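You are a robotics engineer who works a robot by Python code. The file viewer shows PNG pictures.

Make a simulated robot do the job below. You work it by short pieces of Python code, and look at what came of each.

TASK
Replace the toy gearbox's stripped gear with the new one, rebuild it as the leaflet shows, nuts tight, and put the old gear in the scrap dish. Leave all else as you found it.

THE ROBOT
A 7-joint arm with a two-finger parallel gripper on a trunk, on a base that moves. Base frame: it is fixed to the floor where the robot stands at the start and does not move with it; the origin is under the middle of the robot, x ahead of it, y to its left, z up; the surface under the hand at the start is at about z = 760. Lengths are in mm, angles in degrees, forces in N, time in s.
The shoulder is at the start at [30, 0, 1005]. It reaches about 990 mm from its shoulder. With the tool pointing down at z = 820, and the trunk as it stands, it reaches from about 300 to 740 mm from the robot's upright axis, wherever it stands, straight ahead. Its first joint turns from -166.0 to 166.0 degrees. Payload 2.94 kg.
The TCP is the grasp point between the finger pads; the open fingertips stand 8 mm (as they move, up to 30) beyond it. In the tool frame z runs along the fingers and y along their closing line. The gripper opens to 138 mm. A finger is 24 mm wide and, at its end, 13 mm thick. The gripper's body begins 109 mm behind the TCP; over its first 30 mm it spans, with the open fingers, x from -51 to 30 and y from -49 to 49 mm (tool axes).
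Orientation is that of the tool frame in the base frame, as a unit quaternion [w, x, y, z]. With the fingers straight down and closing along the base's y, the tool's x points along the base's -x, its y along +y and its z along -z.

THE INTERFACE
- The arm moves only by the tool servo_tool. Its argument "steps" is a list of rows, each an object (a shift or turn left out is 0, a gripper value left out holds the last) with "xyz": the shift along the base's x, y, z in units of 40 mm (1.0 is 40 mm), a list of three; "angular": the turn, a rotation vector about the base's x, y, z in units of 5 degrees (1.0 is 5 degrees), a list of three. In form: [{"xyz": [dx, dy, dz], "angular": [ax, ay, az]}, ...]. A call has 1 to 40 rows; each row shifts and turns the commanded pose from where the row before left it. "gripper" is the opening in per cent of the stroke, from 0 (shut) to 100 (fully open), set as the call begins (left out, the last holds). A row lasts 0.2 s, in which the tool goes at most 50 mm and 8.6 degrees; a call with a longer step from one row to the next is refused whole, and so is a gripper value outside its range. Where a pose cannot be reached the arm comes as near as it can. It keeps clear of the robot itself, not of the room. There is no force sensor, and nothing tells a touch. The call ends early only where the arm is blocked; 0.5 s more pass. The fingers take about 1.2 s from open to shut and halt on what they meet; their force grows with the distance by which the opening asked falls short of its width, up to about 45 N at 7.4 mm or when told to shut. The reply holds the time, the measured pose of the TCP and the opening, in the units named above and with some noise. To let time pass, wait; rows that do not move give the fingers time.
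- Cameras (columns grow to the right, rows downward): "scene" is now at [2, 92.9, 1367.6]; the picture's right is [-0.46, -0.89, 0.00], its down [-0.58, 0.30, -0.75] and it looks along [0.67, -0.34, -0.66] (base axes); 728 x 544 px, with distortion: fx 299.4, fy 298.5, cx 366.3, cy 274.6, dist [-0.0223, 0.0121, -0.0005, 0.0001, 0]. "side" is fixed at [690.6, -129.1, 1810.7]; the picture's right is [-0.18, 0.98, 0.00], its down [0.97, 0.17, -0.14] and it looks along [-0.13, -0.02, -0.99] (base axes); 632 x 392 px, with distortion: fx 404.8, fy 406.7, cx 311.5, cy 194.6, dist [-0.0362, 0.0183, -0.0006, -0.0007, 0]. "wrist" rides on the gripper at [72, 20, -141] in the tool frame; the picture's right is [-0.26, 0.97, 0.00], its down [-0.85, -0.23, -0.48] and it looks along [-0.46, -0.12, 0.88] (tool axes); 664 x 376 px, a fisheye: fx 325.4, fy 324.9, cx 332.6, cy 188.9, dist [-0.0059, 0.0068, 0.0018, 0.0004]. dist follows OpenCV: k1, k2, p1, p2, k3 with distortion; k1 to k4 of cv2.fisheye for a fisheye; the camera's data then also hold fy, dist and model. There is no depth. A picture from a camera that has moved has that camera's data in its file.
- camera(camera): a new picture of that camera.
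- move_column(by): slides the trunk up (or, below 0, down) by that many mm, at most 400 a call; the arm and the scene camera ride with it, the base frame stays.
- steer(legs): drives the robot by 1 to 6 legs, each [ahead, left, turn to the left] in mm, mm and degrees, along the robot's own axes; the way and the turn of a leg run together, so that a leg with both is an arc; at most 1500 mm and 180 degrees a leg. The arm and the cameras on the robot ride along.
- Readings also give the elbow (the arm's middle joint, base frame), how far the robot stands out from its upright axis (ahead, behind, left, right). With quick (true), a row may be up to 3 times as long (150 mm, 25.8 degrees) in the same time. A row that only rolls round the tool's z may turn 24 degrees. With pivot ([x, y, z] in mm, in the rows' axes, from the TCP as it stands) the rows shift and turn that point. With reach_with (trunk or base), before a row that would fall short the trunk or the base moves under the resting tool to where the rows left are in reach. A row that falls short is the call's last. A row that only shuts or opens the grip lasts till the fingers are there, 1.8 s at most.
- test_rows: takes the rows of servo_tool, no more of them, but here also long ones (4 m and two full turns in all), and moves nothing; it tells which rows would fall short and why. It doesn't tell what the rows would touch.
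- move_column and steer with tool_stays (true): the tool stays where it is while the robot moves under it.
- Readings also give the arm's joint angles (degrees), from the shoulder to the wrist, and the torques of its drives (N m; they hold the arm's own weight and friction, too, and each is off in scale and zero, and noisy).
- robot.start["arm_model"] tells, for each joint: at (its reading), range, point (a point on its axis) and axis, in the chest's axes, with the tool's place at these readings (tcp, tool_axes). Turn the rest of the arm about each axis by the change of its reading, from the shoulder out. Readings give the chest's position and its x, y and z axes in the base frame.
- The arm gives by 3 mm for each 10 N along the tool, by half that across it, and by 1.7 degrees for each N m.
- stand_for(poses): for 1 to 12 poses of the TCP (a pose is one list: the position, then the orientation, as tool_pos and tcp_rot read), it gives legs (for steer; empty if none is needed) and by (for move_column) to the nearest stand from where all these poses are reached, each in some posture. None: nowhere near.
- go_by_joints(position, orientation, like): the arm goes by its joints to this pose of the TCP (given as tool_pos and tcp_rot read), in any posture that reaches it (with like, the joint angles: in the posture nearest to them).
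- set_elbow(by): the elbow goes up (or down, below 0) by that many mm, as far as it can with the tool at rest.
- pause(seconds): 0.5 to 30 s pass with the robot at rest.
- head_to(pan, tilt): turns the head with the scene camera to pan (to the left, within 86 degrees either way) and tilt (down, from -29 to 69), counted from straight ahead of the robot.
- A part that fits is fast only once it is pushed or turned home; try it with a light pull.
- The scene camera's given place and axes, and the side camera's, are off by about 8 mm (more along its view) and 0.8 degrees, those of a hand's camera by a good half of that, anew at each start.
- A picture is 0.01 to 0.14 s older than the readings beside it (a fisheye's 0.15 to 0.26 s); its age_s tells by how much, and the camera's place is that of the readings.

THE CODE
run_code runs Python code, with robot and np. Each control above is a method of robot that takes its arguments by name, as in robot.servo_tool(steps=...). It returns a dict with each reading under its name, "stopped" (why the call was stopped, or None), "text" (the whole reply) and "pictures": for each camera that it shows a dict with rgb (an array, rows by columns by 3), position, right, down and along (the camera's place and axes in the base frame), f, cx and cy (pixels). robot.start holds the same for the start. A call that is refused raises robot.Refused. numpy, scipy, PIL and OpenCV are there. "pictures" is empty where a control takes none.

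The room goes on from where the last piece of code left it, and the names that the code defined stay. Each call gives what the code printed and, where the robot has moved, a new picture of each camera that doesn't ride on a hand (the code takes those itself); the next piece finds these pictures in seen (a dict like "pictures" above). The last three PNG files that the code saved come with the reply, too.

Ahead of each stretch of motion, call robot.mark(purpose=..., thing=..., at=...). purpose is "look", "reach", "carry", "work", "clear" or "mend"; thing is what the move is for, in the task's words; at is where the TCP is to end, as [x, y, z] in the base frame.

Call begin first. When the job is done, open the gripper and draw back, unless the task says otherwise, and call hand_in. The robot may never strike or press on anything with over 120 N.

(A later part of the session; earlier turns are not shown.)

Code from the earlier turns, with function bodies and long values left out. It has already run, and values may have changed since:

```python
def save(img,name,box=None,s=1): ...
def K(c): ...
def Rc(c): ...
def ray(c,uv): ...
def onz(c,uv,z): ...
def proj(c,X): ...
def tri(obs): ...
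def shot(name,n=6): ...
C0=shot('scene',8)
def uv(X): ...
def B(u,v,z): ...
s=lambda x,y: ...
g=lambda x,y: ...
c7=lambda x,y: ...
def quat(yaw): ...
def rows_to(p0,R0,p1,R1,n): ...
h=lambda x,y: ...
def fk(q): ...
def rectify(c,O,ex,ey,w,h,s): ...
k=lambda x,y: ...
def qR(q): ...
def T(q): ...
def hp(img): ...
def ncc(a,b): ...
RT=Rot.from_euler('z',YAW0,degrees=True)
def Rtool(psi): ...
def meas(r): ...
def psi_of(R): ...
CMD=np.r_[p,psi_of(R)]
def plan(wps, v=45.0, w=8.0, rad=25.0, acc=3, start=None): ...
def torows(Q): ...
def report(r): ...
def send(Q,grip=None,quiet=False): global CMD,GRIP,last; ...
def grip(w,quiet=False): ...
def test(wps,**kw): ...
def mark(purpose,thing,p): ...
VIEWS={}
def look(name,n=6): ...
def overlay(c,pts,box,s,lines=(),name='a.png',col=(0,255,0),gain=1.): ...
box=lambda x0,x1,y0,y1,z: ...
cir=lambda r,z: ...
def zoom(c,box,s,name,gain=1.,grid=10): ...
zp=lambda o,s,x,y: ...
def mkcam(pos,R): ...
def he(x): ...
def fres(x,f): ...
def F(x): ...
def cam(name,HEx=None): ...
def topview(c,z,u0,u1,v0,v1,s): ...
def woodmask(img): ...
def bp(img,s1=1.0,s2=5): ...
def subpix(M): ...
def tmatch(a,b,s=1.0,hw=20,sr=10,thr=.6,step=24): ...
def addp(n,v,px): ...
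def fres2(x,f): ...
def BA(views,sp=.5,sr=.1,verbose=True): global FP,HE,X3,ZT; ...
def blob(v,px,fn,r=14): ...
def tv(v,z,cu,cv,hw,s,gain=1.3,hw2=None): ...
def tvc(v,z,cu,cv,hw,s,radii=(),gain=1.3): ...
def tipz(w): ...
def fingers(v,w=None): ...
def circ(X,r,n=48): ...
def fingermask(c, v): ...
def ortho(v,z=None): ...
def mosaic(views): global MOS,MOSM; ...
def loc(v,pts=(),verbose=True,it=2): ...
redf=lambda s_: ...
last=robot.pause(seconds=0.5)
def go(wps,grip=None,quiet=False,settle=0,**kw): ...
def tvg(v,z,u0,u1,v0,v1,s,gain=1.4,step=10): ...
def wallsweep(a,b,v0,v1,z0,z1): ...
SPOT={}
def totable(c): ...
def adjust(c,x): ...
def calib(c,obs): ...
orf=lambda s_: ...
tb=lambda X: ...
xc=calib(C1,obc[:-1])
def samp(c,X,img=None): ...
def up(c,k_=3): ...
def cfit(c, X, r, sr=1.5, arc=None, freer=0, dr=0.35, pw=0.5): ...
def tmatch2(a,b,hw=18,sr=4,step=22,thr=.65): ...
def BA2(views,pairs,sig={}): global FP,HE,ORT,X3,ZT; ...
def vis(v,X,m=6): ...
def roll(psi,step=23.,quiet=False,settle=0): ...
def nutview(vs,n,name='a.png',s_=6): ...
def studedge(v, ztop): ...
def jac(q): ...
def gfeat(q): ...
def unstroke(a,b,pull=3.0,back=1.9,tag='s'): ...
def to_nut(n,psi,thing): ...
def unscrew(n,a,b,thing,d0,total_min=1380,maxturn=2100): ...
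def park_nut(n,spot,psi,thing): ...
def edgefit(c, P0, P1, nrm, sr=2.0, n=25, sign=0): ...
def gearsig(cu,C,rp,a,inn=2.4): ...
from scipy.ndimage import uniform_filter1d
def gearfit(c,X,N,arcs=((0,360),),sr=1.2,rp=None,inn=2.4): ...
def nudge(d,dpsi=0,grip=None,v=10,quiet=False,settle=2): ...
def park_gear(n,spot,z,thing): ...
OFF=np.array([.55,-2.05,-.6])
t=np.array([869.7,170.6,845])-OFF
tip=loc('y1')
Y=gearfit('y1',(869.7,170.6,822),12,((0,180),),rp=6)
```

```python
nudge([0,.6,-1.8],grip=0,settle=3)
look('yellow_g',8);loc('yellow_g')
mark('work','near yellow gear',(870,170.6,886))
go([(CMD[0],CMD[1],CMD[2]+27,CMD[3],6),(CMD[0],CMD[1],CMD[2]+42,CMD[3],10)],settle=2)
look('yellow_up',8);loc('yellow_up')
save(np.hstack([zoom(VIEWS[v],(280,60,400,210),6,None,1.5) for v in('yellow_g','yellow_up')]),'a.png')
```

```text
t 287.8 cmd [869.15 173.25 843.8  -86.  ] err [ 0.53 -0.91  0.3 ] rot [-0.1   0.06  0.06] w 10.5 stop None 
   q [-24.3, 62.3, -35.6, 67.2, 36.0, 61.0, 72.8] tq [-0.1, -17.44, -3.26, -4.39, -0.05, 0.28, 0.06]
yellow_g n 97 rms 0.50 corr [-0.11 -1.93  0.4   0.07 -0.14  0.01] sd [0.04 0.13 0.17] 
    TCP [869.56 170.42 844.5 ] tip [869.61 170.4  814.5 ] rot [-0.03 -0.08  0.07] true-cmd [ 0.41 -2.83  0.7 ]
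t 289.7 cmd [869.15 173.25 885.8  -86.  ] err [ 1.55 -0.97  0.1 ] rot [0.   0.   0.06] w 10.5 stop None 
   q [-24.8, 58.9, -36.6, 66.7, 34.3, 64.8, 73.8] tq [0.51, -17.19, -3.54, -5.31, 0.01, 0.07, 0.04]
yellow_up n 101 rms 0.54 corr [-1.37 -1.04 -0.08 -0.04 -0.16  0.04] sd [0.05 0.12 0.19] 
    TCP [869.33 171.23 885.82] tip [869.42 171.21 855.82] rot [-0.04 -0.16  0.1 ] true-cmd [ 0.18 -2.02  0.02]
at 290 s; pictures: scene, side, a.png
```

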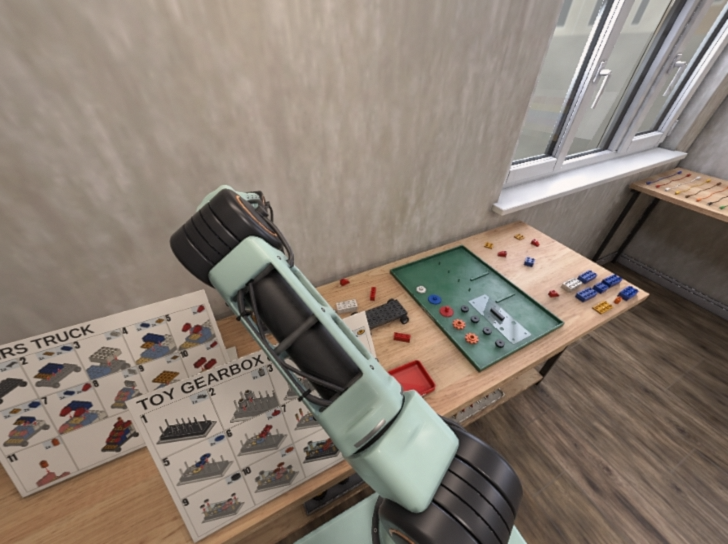

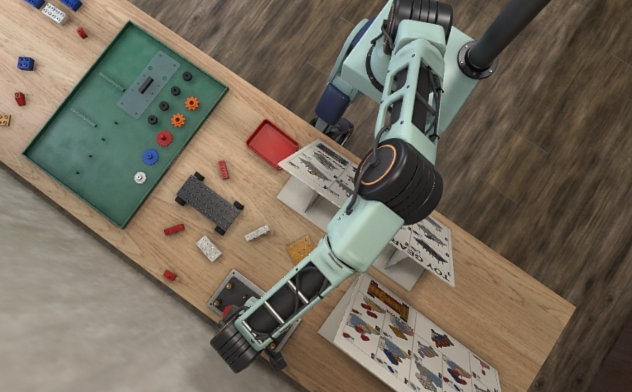

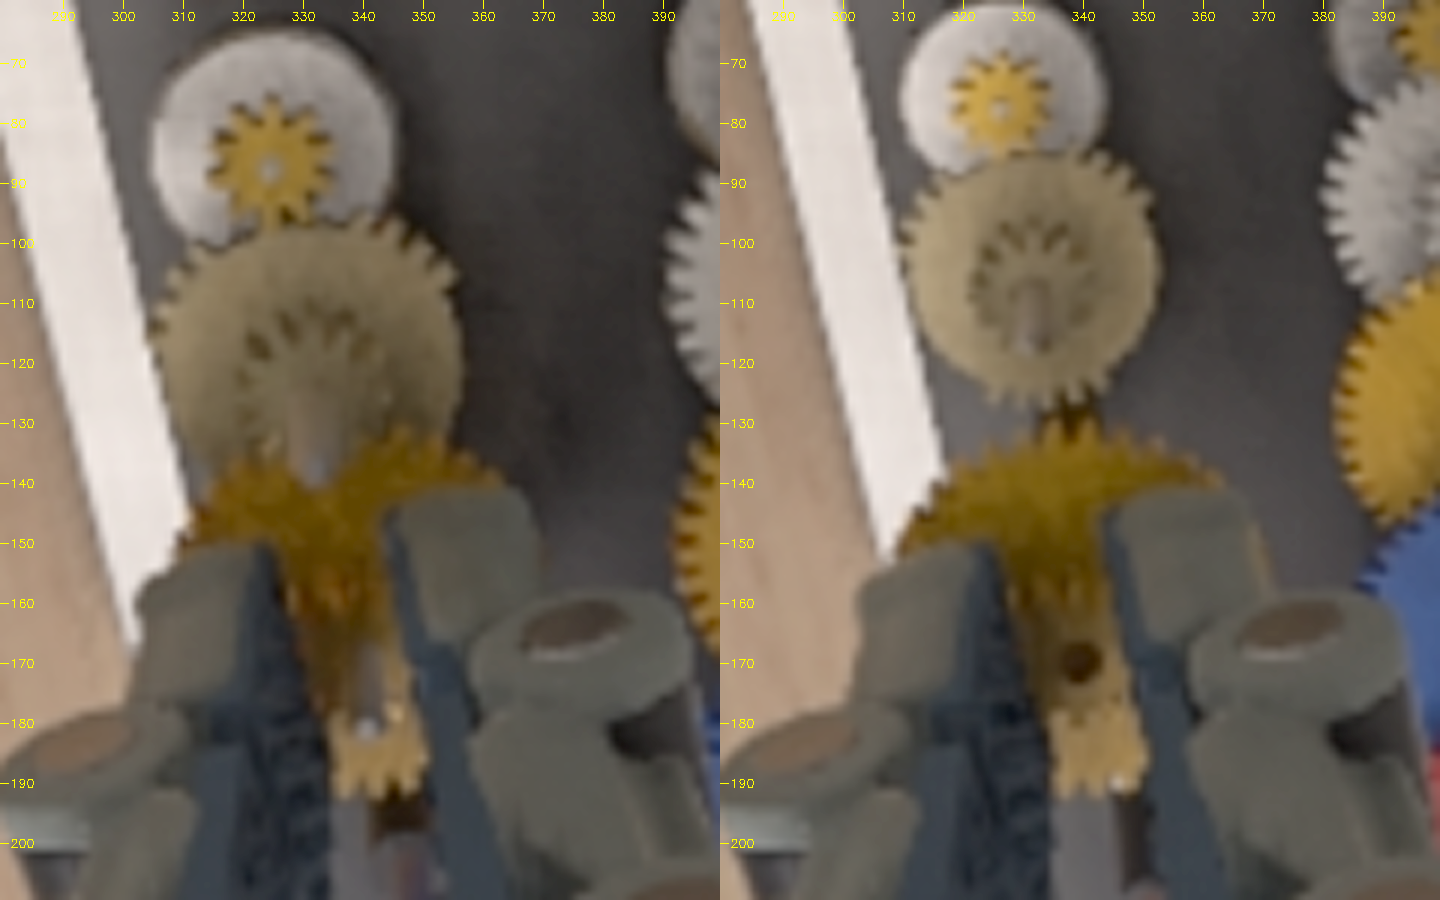

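```python
park_gear('yellow',(718,-366),798.4,'near yellow gear')
save(VIEWS['yellow_set'],'b.png',None,1.6)
```

```text
t 294.0 cmd [ 718.  -366.   798.4  -86. ] err [-0.34 -0.15  1.  ] rot [-0.16 -0.04  0.15] w 10.5 stop None 
   q [31.3, 73.0, -34.4, 50.8, 36.7, 64.6, 26.0] tq [0.1, -17.28, -2.37, -4.25, -0.04, 0.04, 0.04]
at 294 s; pictures: scene, side, a.png, b.png
```

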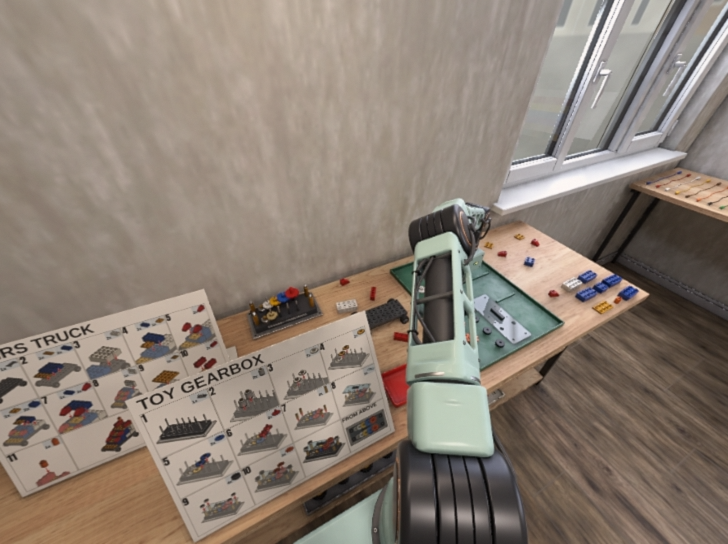

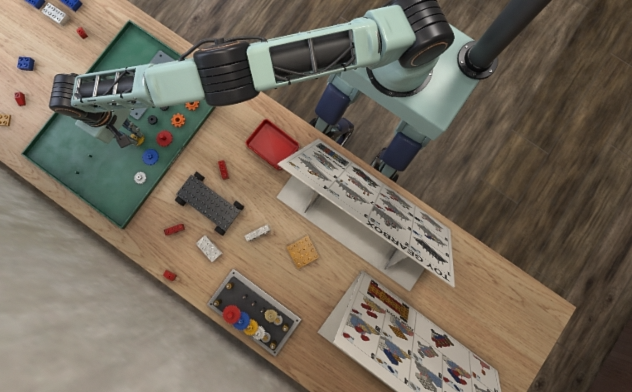

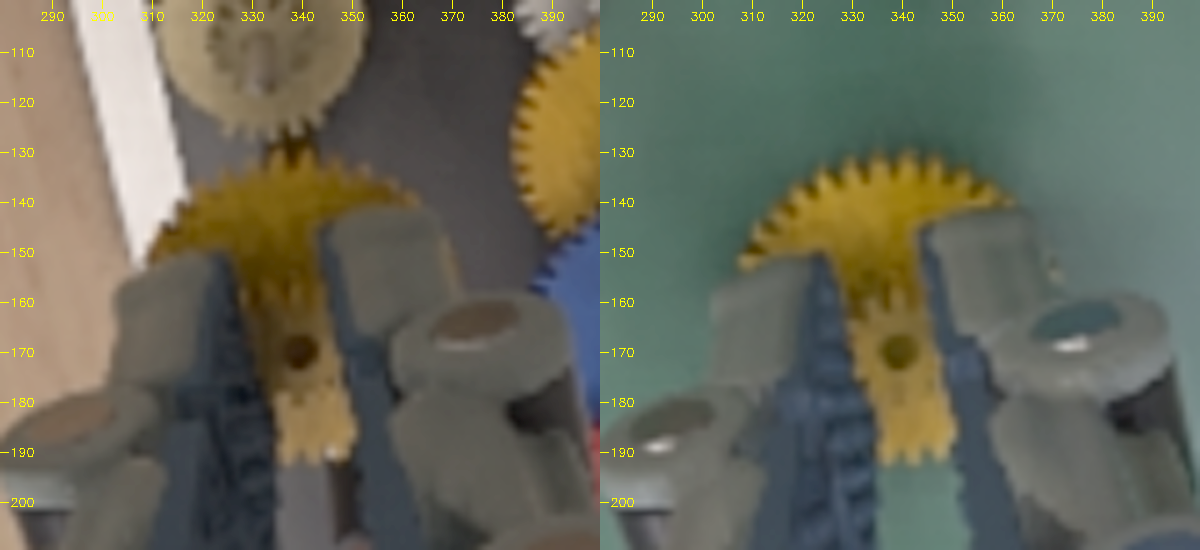

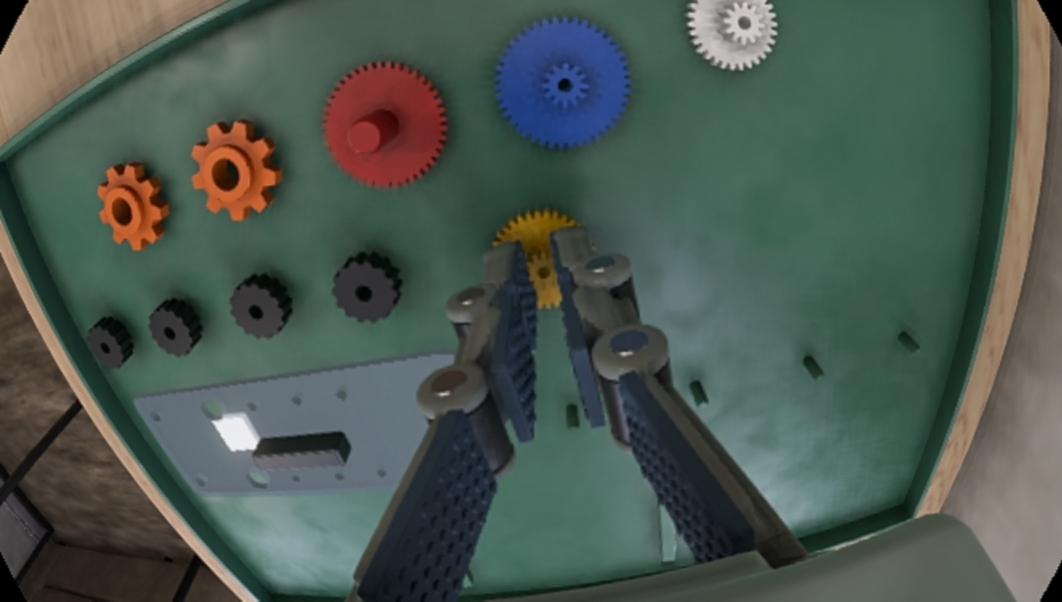

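```python
mark('clear','near yellow gear',(718,-366,830))
nudge([0,0,.6],grip=22,settle=1,quiet=True)
OFF=np.array([.5,-2.4,.2])
mark('reach','stripped gear',(870,194.4,839))
t=np.array([870,194.4,839.5])-OFF
go([(718,-366,868,-86),(t[0]-3,t[1]-8,905,-86),(t[0],t[1],868,-86,22),(*t,-86,10)],settle=2,rad=30)
look('o1',10);tip=loc('o1')
Y=gearfit('o1',(870,194.4,816.5),12,((0,180),),rp=6);print(Y,Y[0]-tip)
overlay(cam('o1'),[],(285,60,400,215),7,fingers('o1')+[circ(Y[0],7)],'a.png',gain=1.6)
```

```text
t 299.5 cmd [869.5 196.8 839.3 -86. ] err [-0.93 -0.77 -1.5 ] rot [-0.31 -0.08  0.15] w 21.4 stop None 
   q [-26.4, 63.6, -35.9, 66.2, 36.8, 60.9, 74.9] tq [0.32, -17.79, -3.45, -4.95, -0.02, -0.02, 0.1]
o1 n 92 rms 0.56 corr [ 0.82 -1.19 -0.07  0.18 -0.06 -0.03] sd [0.04 0.13 0.2 ] 
    TCP [869.38 194.85 837.73] tip [869.46 194.78 807.73] rot [-0.13 -0.14  0.12] true-cmd [-0.12 -1.95 -1.57]
(array([870.64, 194.46, 816.5 ]), 23.75, 0.201) [ 1.18 -0.31  8.77]
at 300 s; pictures: scene, side, a.png
```

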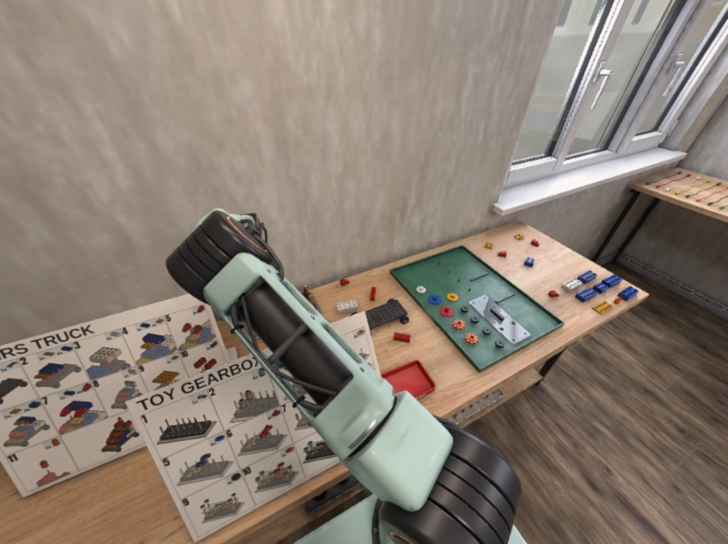

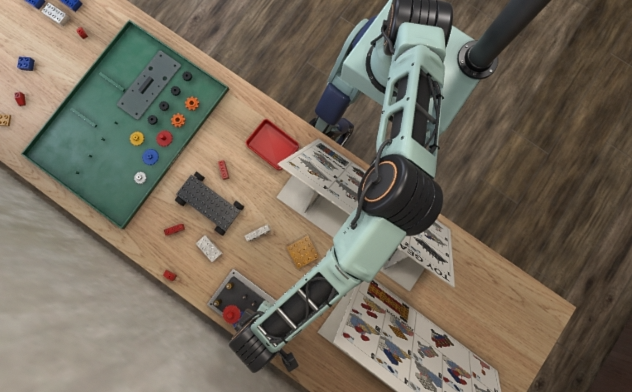

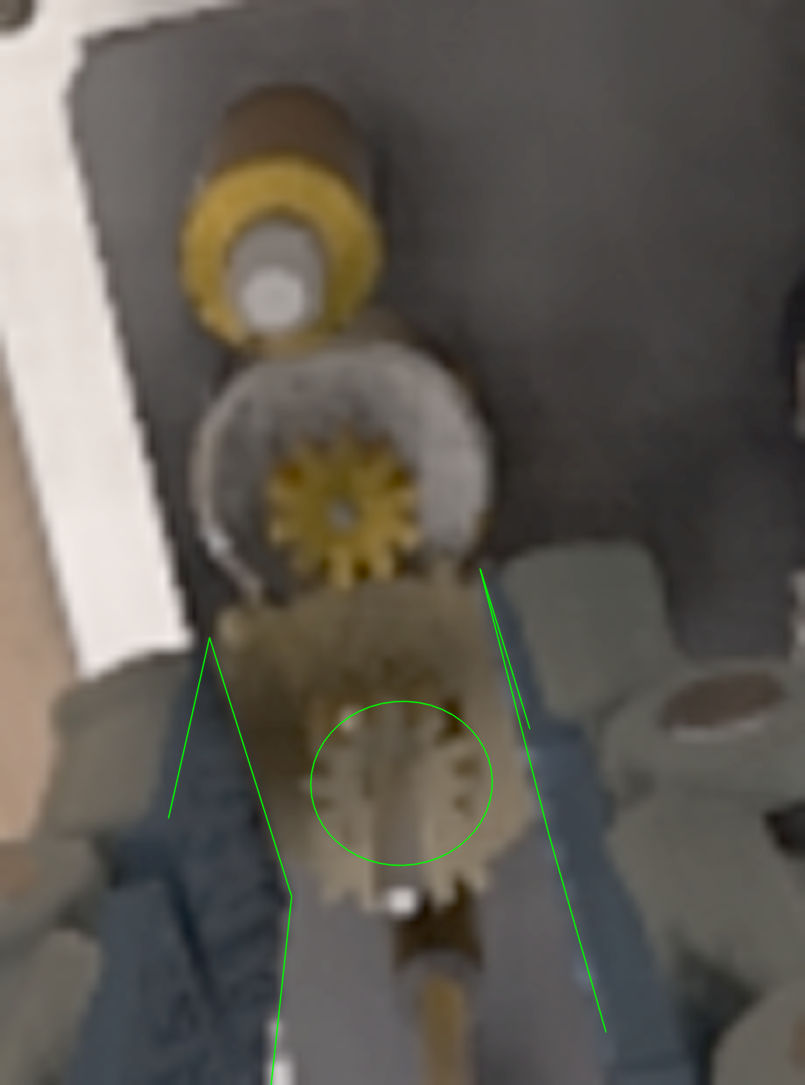

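```python
nudge([.6,-.35,1.2],grip=0,settle=3)
look('old_g',8);loc('old_g')
mark('work','stripped gear',(870,194.4,886))
go([(CMD[0],CMD[1],CMD[2]+32,CMD[3],7),(CMD[0],CMD[1],CMD[2]+47,CMD[3],10)],settle=2)
look('old_up',8);loc('old_up')
save(np.hstack([zoom(VIEWS[v],(280,60,400,210),6,None,1.5) for v in('old_g','old_up')]),'a.png')
save(np.hstack([tvg(v,763,430,640,-160,70,3,step=20) for v in ('w1','w7')]),'b.png')
save(rectify(adjust(totable(C0),xc),np.array([470.,10,790]),np.array([0,-1.,0]),np.array([0,0,-1.]),150,40,8),'c.png')
```

```text
t 300.4 cmd [870.1  196.45 840.5  -86.  ] err [ 0.38 -0.95 -1.5 ] rot [-0.16 -0.04  0.15] w 11.1 stop None 
   q [-26.3, 63.6, -35.9, 65.9, 36.7, 61.2, 74.9] tq [0.63, -18.01, -3.92, -4.97, -0.1, -0.23, 0.07]
old_g n 97 rms 0.50 corr [-0.27 -1.   -0.31  0.07 -0.09 -0.04] sd [0.03 0.12 0.17] 
    TCP [870.2  194.5  838.69] tip [870.27 194.46 808.69] rot [-0.09 -0.13  0.12] true-cmd [ 0.1  -1.95 -1.81]
t 302.3 cmd [870.1  196.45 887.5  -86.  ] err [-0.96 -0.92 -1.6 ] rot [-0.31 -0.08  0.15] w 11.1 stop None 
   q [-26.8, 59.5, -37.1, 65.7, 34.7, 65.2, 75.8] tq [0.46, -17.3, -3.44, -5.43, 0.0, 0.02, 0.07]
old_up n 98 rms 0.60 corr [ 0.84 -1.98  0.6   0.18 -0.12 -0.05] sd [0.05 0.16 0.21] 
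    TCP [869.98 193.55 886.5 ] tip [870.08 193.48 856.5 ] rot [-0.13 -0.21  0.1 ] true-cmd [-0.12 -2.9  -1.  ]
at 302 s; pictures: scene, side, a.png, b.png, c.png
```

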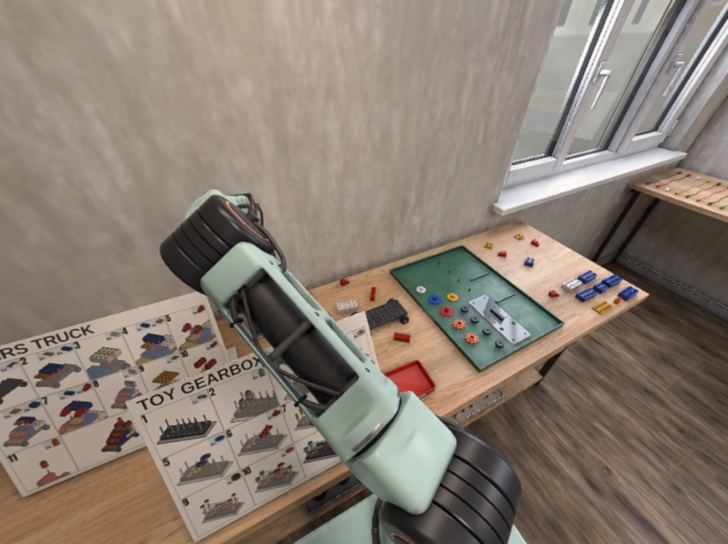

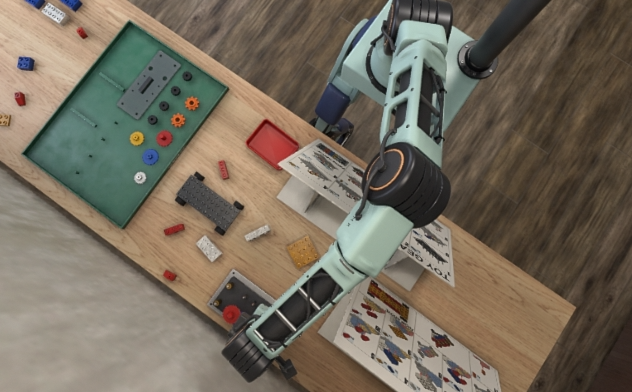

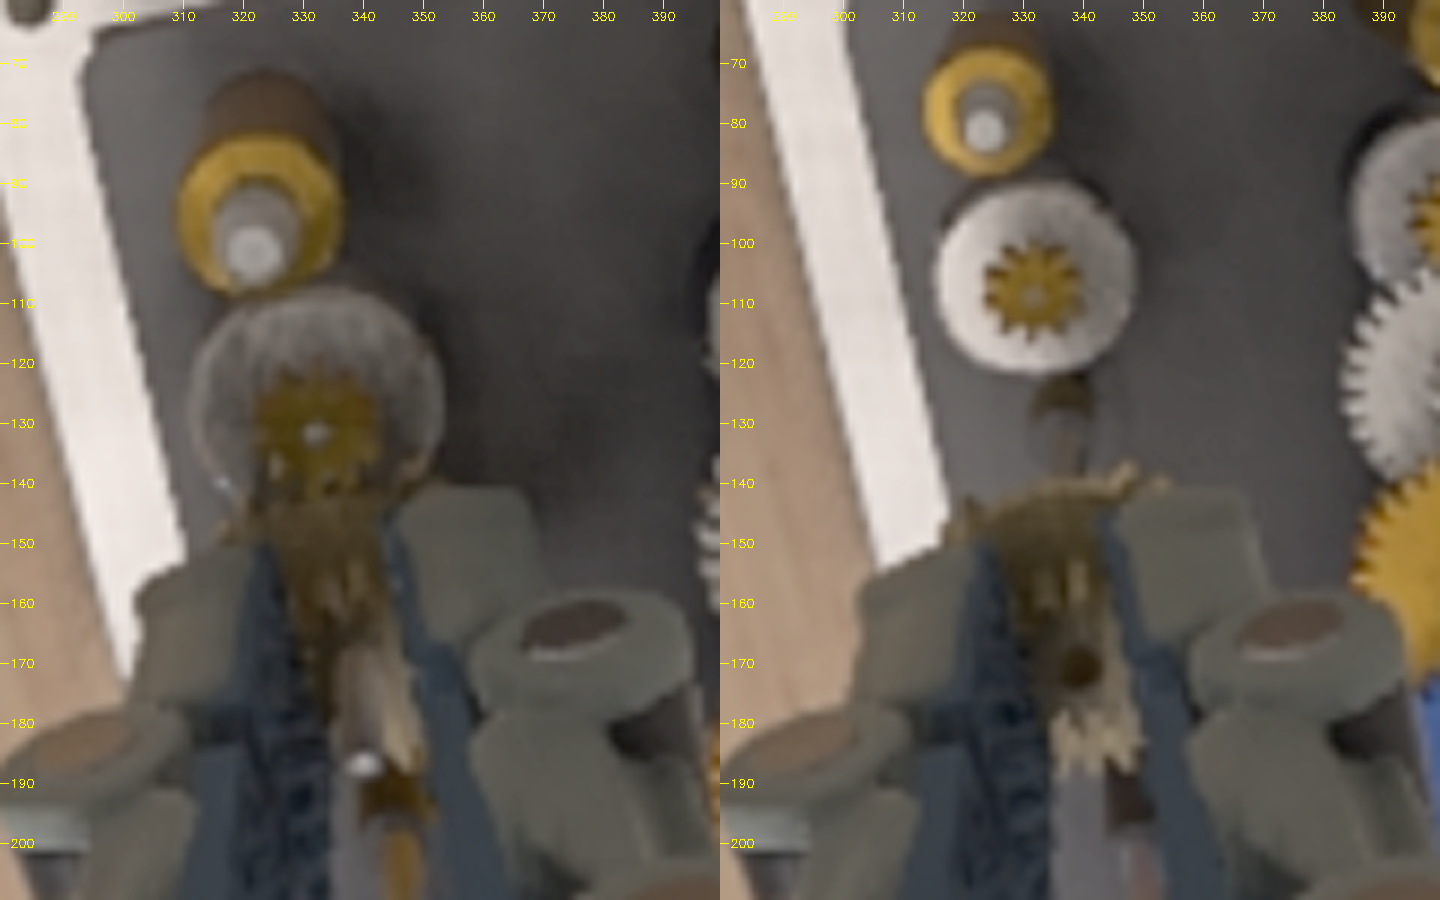

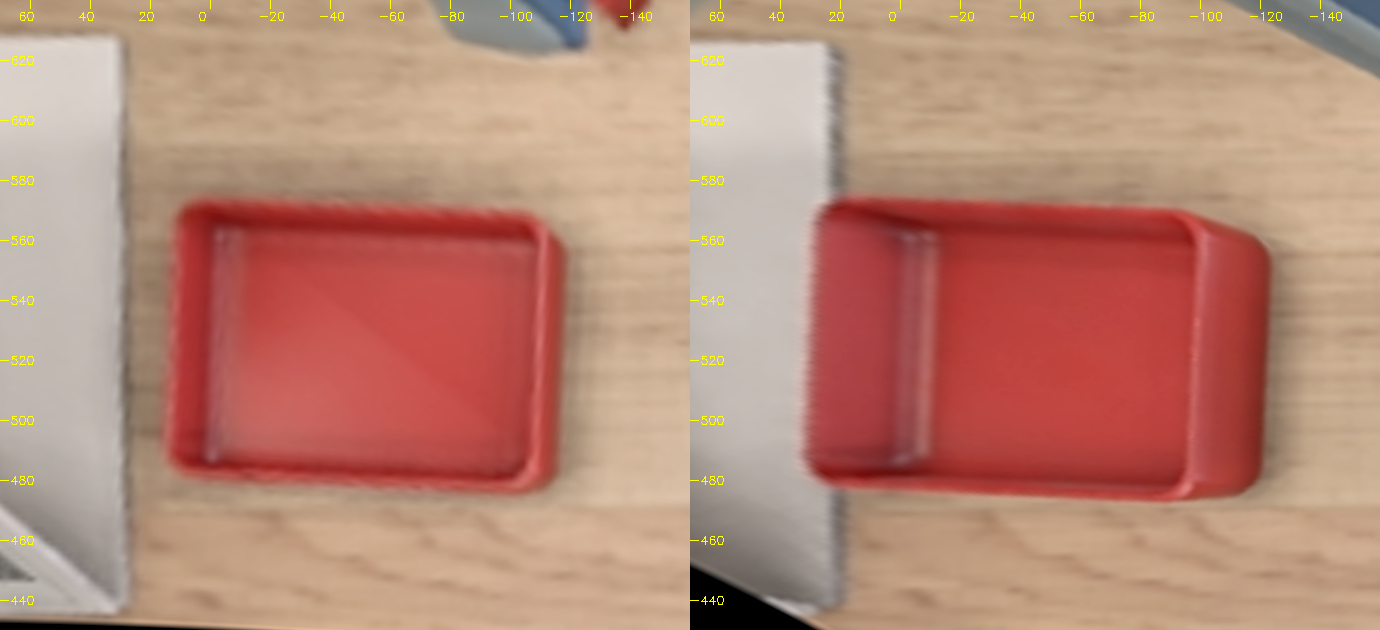

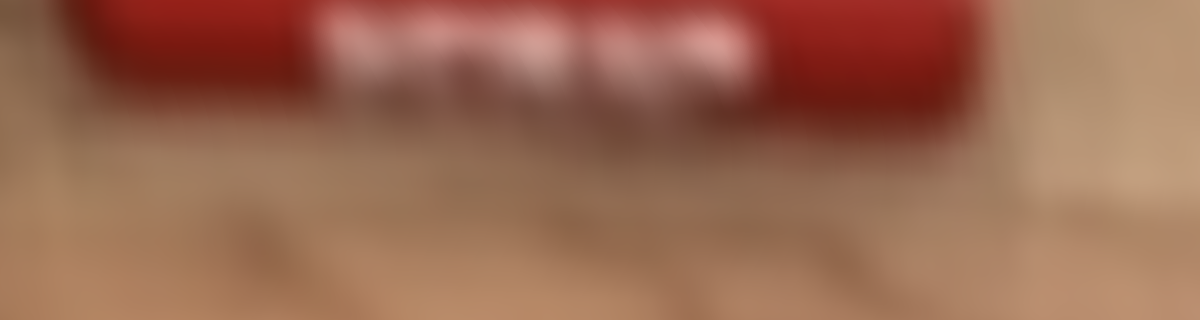

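```python
mark('carry','stripped gear',(522,-68,799))
wp=[(CMD[0]-14,CMD[1]-22,905,-84),(690,-85,900,-25),(530,-72,872,0),(522,-68,805,0,25),(522,-68,798.3,0,5)]
test(wp,rad=60)
go(wp,settle=2,rad=60)
c=look('old_set'); save(c,'a.png',None,2)
print(RT.inv().apply(last['elbow']))
```

```text
every row is in reach
t 306.4 cmd [522.  -68.  798.3   0. ] err [-1.33 -1.21  0.6 ] rot [0.2  0.16 0.29] w 11.1 stop None 
   q [22.7, 32.5, -10.4, 135.4, 24.0, 13.9, -54.9] tq [0.36, -8.75, 0.42, -2.37, 0.01, -0.35, 0.07]
[ 444.81   14.75 1402.7 ]
at 306 s; pictures: scene, side, a.png
```

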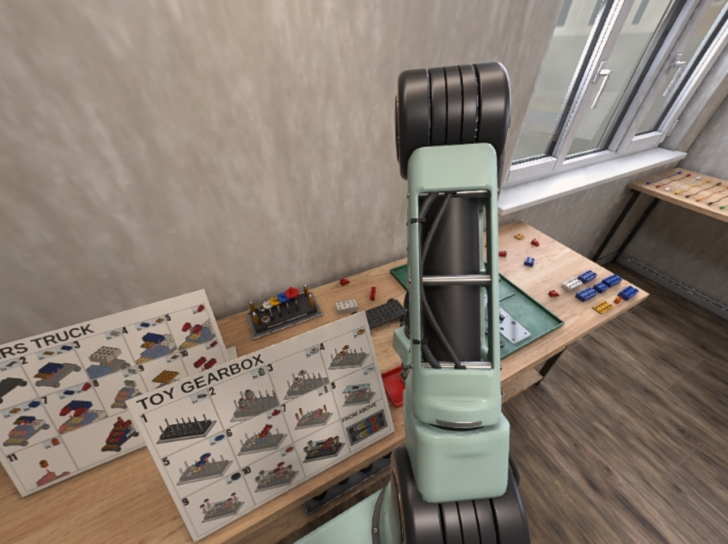

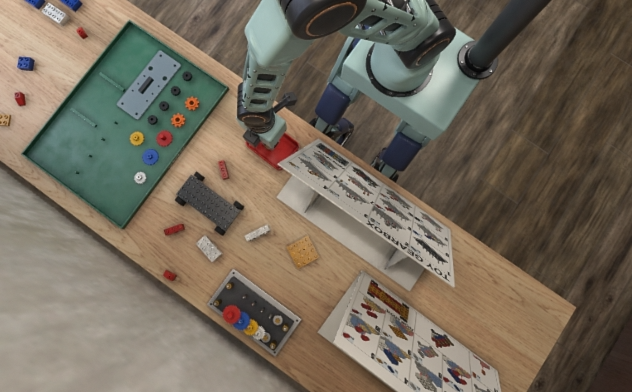

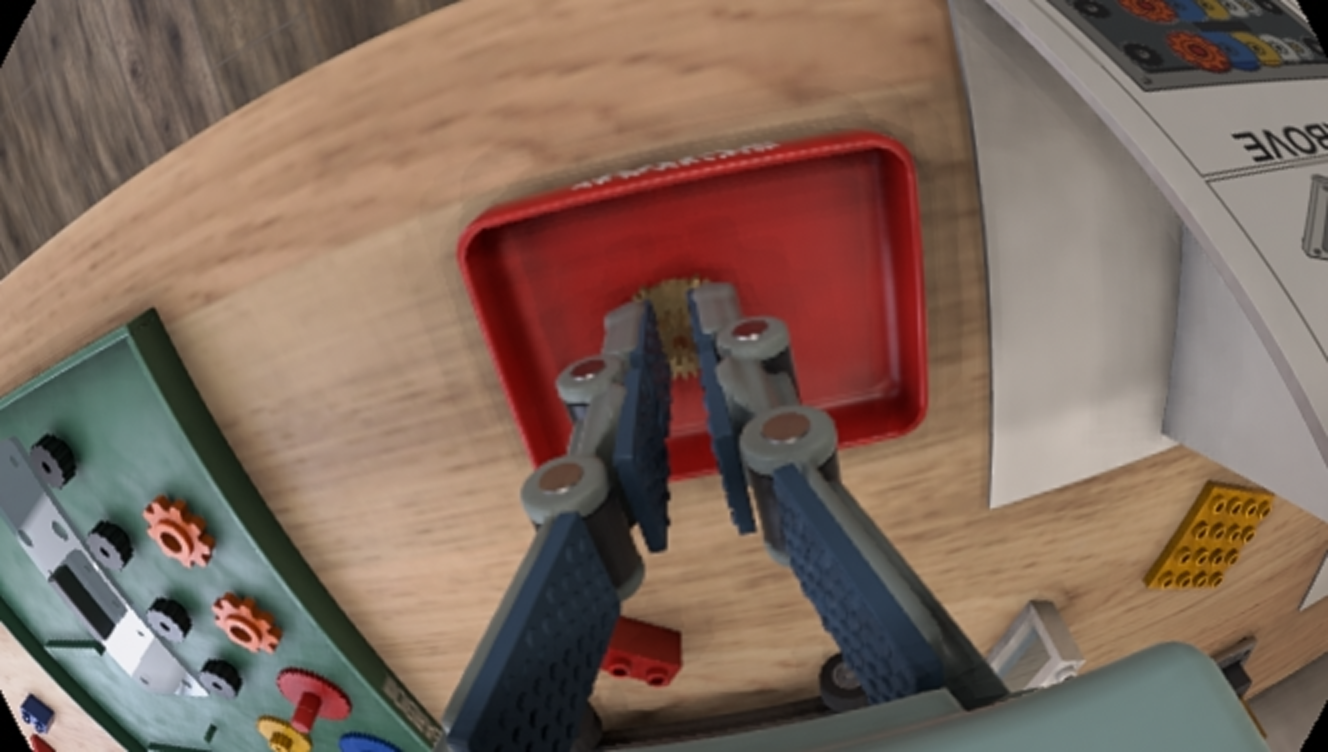

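```python
def scan(v,X,Ns,rp,sr=2.1,arcs=((0,360),)):
    print(v,X,[(N,)+tuple(np.round(a,2) for a in gearfit(v,X,N,arcs,sr=sr,rp=rp)) for N in Ns])
scan('blue_up',(869.8,170.7,813),(34,35,36,37),18,1.2)
scan('blue_up',(869.8,170.7,822),(12,),6,1.2)
X=onz(cam('yellow_set'),zp((0,0),1.6,563,83),767.5);scan('yellow_set',X,(40,41,42,43),21)
X=onz(cam('yellow_set'),zp((0,0),1.6,565,85),776.5);scan('yellow_set',X,(12,),6)
X=onz(cam('yellow_set'),zp((0,0),1.6,385,124),767.5);scan('yellow_set',X,(41,42,43,44),21)
X=onz(cam('blue_set'),zp((0,0),1.6,700,198),767.5);scan('blue_set',X,(28,29,30,31),15)
X=onz(cam('blue_set'),zp((0,0),1.6,710,208),776.5);scan('blue_set',X,(12,),6)
for v in ('y1','yellow_g','yellow_up','old_up','b0'): scan(v,(870,214.5,808.5),(10,12),5,1.2)
save(np.hstack([tv('blue_set',767.5,795,-294,22,14),tv('old_up',808.5,870,214.5,22,14)]),'a.png')
save(np.hstack([tv('b0',z,919.7,v_,18,13) for z,v_ in ((807.5,204),(813,182),(818.5,157))]),'b.png')
```

```text
blue_up (869.8, 170.7, 813) [(34, array([870.65, 171.06, 813.  ]), np.float64(5.01), np.float64(0.1)), (35, array([869.88, 171.58, 813.  ]), np.float64(3.48), np.float64(0.13)), (36, array([869.82, 170.69, 813.  ]), np.float64(6.02), np.float64(0.18)), (37, array([869.69, 169.96, 813.  ]), np.float64(8.15), np.float64(0.15))]
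blue_up (869.8, 170.7, 822) [(12, array([869.66, 170.42, 822.  ]), np.float64(18.24), np.float64(0.25))]
yellow_set [ 735.56 -305.75  767.5 ] [(40, array([ 736.5 , -307.39,  767.5 ]), np.float64(3.58), np.float64(0.05)), (41, array([ 735.68, -304.92,  767.5 ]), np.float64(7.8), np.float64(0.11)), (42, array([ 735.5 , -305.72,  767.5 ]), np.float64(0.86), np.float64(0.25)), (43, array([ 735.81, -306.48,  767.5 ]), np.float64(3.47), np.float64(0.18))]
yellow_set [ 735.61 -305.74  776.5 ] [(12, array([ 735.59, -305.85,  776.5 ]), np.float64(18.89), np.float64(0.37))]
yellow_set [ 675.94 -306.33  767.5 ] [(41, array([ 675.24, -306.33,  767.5 ]), np.float64(0.48), np.float64(0.13)), (42, array([ 674.72, -306.72,  767.5 ]), np.float64(1.25), np.float64(0.24)), (43, array([ 674.03, -307.03,  767.5 ]), np.float64(1.76), np.float64(0.2)), (44, array([ 673.52, -306.97,  767.5 ]), np.float64(1.75), np.float64(0.16))]
blue_set [ 794.17 -292.56  767.5 ] [(28, array([ 793.54, -292.05,  767.5 ]), np.float64(12.21), np.float64(0.13)), (29, array([ 793.82, -293.21,  767.5 ]), np.float64(2.6), np.float64(0.22)), (30, array([ 794.75, -293.43,  767.5 ]), np.float64(8.35), np.float64(0.43)), (31, array([ 795.12, -294.18,  767.5 ]), np.float64(0.18), np.float64(0.28))]
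blue_set [ 794.87 -293.43  776.5 ] [(12, array([ 794.75, -293.46,  776.5 ]), np.float64(20.17), np.float64(0.38))]
y1 (870, 214.5, 808.5) [(10, array([870.21, 214.47, 808.5 ]), np.float64(3.02), np.float64(0.16)), (12, array([868.83, 214.16, 808.5 ]), np.float64(2.98), np.float64(0.12))]
yellow_g (870, 214.5, 808.5) [(10, array([870.11, 214.34, 808.5 ]), np.float64(4.01), np.float64(0.17)), (12, array([869.63, 213.06, 808.5 ]), np.float64(15.06), np.float64(0.16))]
yellow_up (870, 214.5, 808.5) [(10, array([870.13, 214.3 , 808.5 ]), np.float64(2.44), np.float64(0.08)), (12, array([869.03, 213.92, 808.5 ]), np.float64(6.22), np.float64(0.07))]
old_up (870, 214.5, 808.5) [(10, array([870.38, 215.03, 808.5 ]), np.float64(4.3), np.float64(0.17)), (12, array([868.94, 214.23, 808.5 ]), np.float64(3.91), np.float64(0.08))]
b0 (870, 214.5, 808.5) [(10, array([870.24, 214.24, 808.5 ]), np.float64(4.51), np.float64(0.11)), (12, array([868.95, 214.8 , 808.5 ]), np.float64(0.86), np.float64(0.09))]
at 306 s; pictures: a.png, b.png
```

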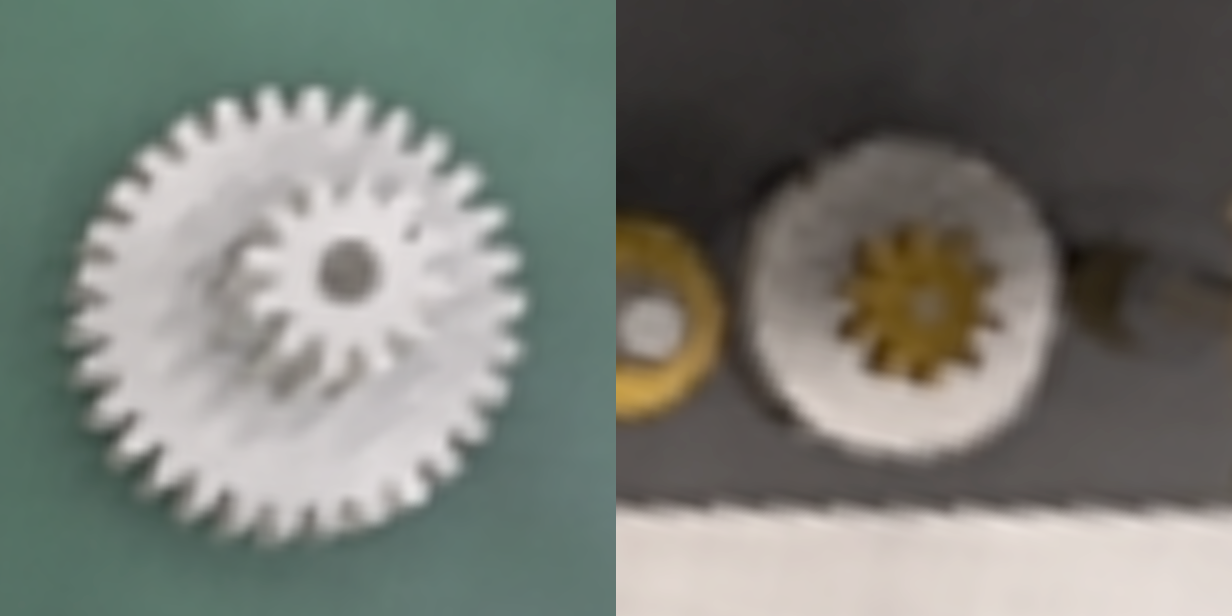

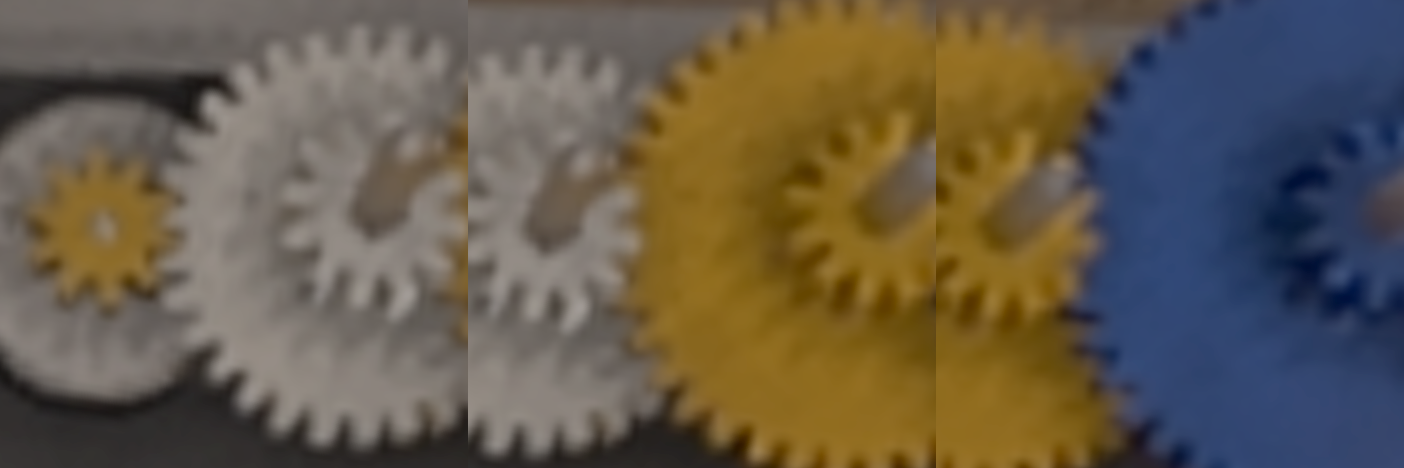

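```python
def phase(c,X,N,arcs=((0,360),),rp=None,inn=2.4):
    if isinstance(c,str): c=cam(c)
    cu=up(c); rp=N/2 if rp is None else rp; st=360/N/10;h=0;n=0
    for a0,a1 in arcs:
        a=np.radians(np.arange(a0,a1,st)); d=gearsig(cu,np.array(X,float),rp,a,inn); m=uniform_filter1d(d,10,mode='reflect'); h+=(-(d-m)/(m+.35)*np.exp(1j*N*a)).sum();n+=len(a)
    return round(float(np.degrees(np.angle(h))/N%(360/N)),2),round(float(abs(h)/n),2)
for v in ('b0','y1','yellow_up','old_up'):
    print(v)
    for nm,X,N,arcs in [('motor',(920,214.2,808.5),10,((-50,230),)),('whW',(919.9,194.3,807.5),30,((-50,70),(110,230))),('pinW',(919.9,194.3,816.5),12,((0,220),)),('whY',(919.7,170.4,813),36,((-30,70),(110,220))),('pinY',(919.7,170.4,822),12,((0,220),)),('whB',(919.6,143.5,818.5),42,((0,70),(110,220))),('pinB',(919.6,143.5,827.5),12,((0,220),))]:
        if vis(v,X): print('  ',nm,gearfit(v,X,N,arcs,sr=.9),phase(v,X,N,arcs))
def gear_outline(C,N,ph):
    r=N/2;pts=[]
    for i in range(N):
        for da,rr in((-.3,r-1.2),(-.12,r+1),(.12,r+1),(.3,r-1.2)):
            a=np.radians(ph+(i+da)*360/N);pts.append(np.array(C)+[rr*np.cos(a),rr*np.sin(a),0])
    return np.array(pts+pts[:1])
overlay(cam('b1'),[],(295,45,375,150),12,[gear_outline((869.7,170.55,822),12,19.2),gear_outline((869.85,170.7,813),36,6),gear_outline((869.7,143.8,818.5),42,.9),gear_outline((870,194.35,816.5),12,20.8)],'a.png',gain=1.6)
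zoom(VIEWS['b1'],(295,45,375,150),12,'b.png',1.6)
```

```text
b0
   motor (array([920.32, 214.09, 808.5 ]), 5.5, 0.133) (4.79, 0.12)
   whW (array([919.76, 194.21, 807.5 ]), 1.32, 0.383) (1.5, 0.37)
   pinW (array([919.43, 193.89, 816.5 ]), 16.61, 0.382) (20.76, 0.35)
   whY (array([919.26, 170.32, 813.  ]), 5.81, 0.154) (6.38, 0.14)
   pinY (array([919.42, 170.3 , 822.  ]), 18.14, 0.367) (19.68, 0.35)
   whB (array([919.4 , 143.37, 818.5 ]), 0.82, 0.205) (1.18, 0.2)
   pinB (array([919.27, 143.53, 827.5 ]), 18.65, 0.357) (20.44, 0.35)
y1
   motor (array([919.96, 213.74, 808.5 ]), 4.06, 0.245) (4.85, 0.19)
   whW (array([919.74, 194.05, 807.5 ]), 1.35, 0.341) (1.6, 0.3)
   pinW (array([919.15, 194.01, 816.5 ]), 16.34, 0.302) (20.42, 0.24)
   whY (array([919.5 , 170.13, 813.  ]), 6.12, 0.171) (6.61, 0.15)
   pinY (array([919.16, 170.19, 822.  ]), 17.04, 0.373) (20.52, 0.35)
yellow_up
   motor (array([920.13, 213.8 , 808.5 ]), 4.73, 0.181) (5.22, 0.14)
   whW (array([919.81, 194.15, 807.5 ]), 1.37, 0.352) (1.52, 0.34)
   pinW (array([919.75, 194.02, 816.5 ]), 18.94, 0.333) (20.27, 0.31)
   whY (array([919.51, 170.2 , 813.  ]), 5.92, 0.154) (6.48, 0.15)
   pinY (array([919.63, 170.23, 822.  ]), 19.39, 0.343) (20.1, 0.34)
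   whB (array([919.  , 143.44, 818.5 ]), 0.28, 0.167) (1.18, 0.13)
   pinB (array([919.39, 143.44, 827.5 ]), 19.42, 0.332) (20.68, 0.32)
old_up
   motor (array([919.95, 213.84, 808.5 ]), 5.17, 0.206) (6.17, 0.17)
   whW (array([919.81, 194.26, 807.5 ]), 1.54, 0.315) (1.64, 0.31)
   pinW (array([919.61, 194.29, 816.5 ]), 19.16, 0.325) (20.61, 0.3)
   whY (array([919.23, 170.28, 813.  ]), 5.59, 0.125) (6.67, 0.11)
   pinY (array([919.26, 170.46, 822.  ]), 17.61, 0.353) (20.13, 0.32)
at 306 s; pictures: a.png, b.png
```

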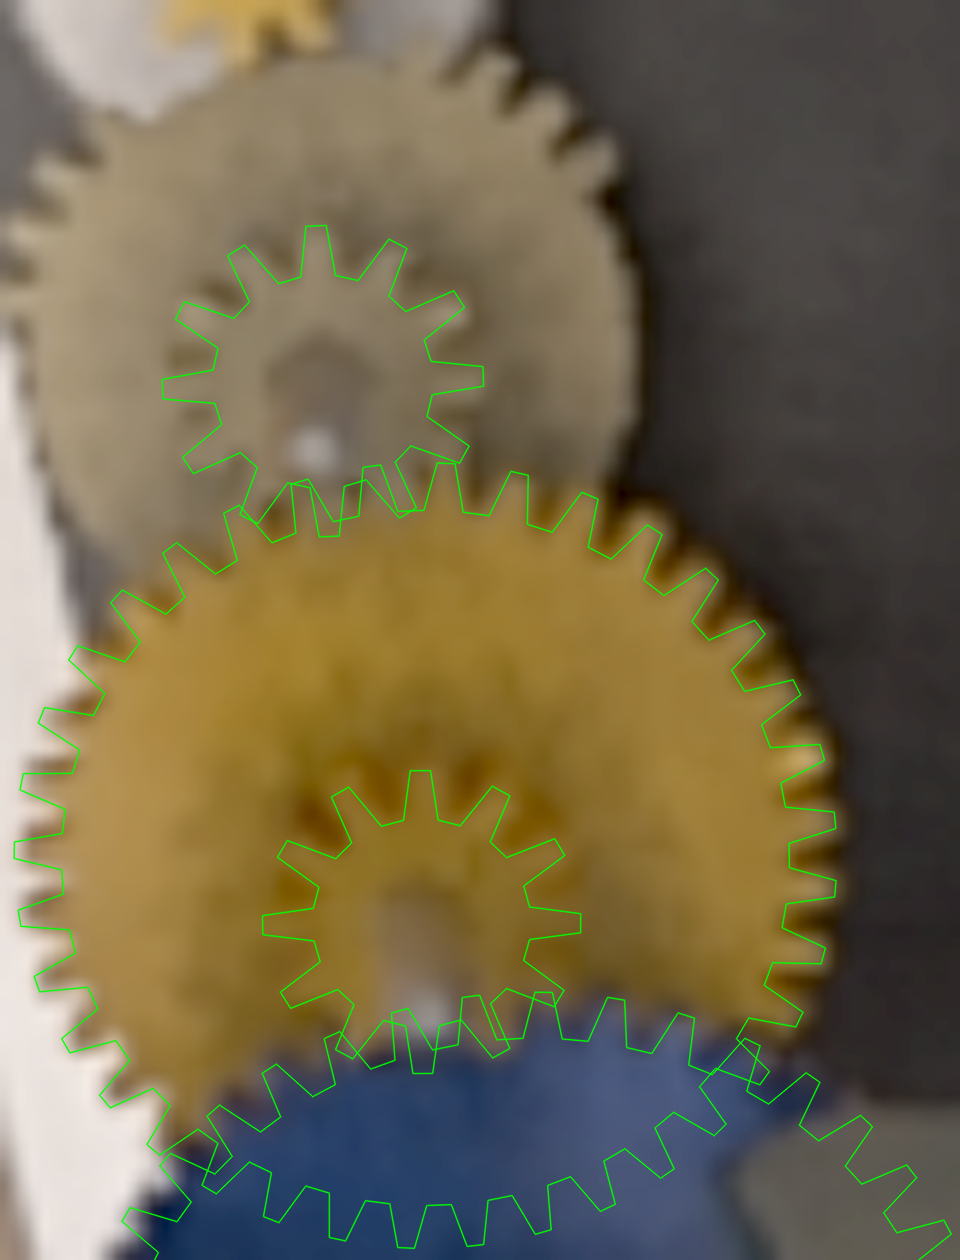

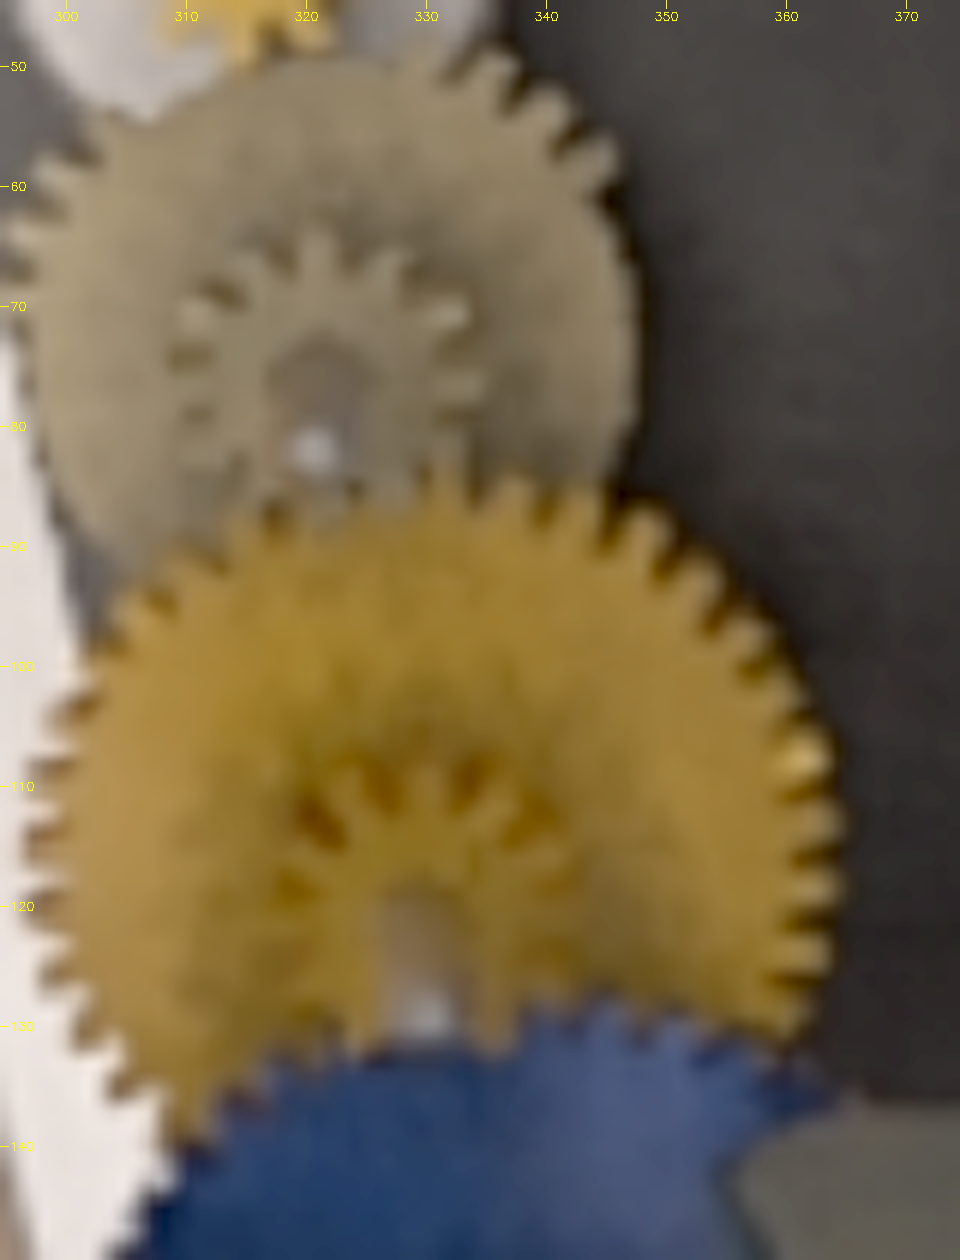

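```python
mark('clear','stripped gear',(522,-68,840))
nudge([0,0,.8],grip=22,settle=1,quiet=True)
mark('reach','new gear',(794.8,-293.4,799))
wp=[(522,-68,868,0),(790,-289,868,-54.8),(794.8,-292.8,820,-54.8,22),(794.8,-292.8,799.8,-54.8,10)]
test(wp,rad=35)
go(wp,settle=2,rad=35)
c=look('new0',8)
try: loc('new0')
except Exception as e: print(e)
def intool(v,X):
    vv=VIEWS[v];return vv.get('Rf',vv['R']).inv().apply(np.array(X)-vv.get('pf',vv['p']))
def tipof(v):
    vv=VIEWS[v];return vv.get('pf',vv['p'])+vv.get('Rf',vv['R']).apply([0,0,30])
Y=gearfit('new0',(794.75,-293.45,776.5),12,((30,220),),rp=6,sr=1.8);print(Y,Y[0]-tipof('new0'))
print(cfit('new0',Y[0],2.15,sr=.9))
overlay(cam('new0'),[],(285,100,400,215),8,fingers('new0')+[circ(Y[0],7)],'a.png',gain=1.3)
save(c,'b.png',None,1.6)
```

```text
every row is in reach
t 310.9 cmd [ 794.8 -292.8  799.8  -54.8] err [-0.53  0.04 -2.3 ] rot [-0.03 -0.11  0.19] w 21.4 stop None 
   q [25.6, 74.5, -29.1, 45.2, 31.0, 65.9, 7.1] tq [-0.18, -19.97, -2.27, -5.18, -0.04, -0.05, 0.02]
new0 n 45 rms 0.37 corr [-0.58  0.65 -0.01  0.    0.   -0.05] sd [0.1  0.13 0.26] 
    TCP [ 793.7  -292.11  797.49] tip [ 793.75 -292.13  767.49] rot [-0.03 -0.11  0.14] true-cmd [-1.1   0.69 -2.31]
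(array([ 795.1 , -291.89,  776.5 ]), 20.42, 0.393) [1.35 0.23 9.01]
(array([ 795.09, -291.81,  776.5 ]), 2.15)
at 311 s; pictures: scene, side, a.png, b.png
```

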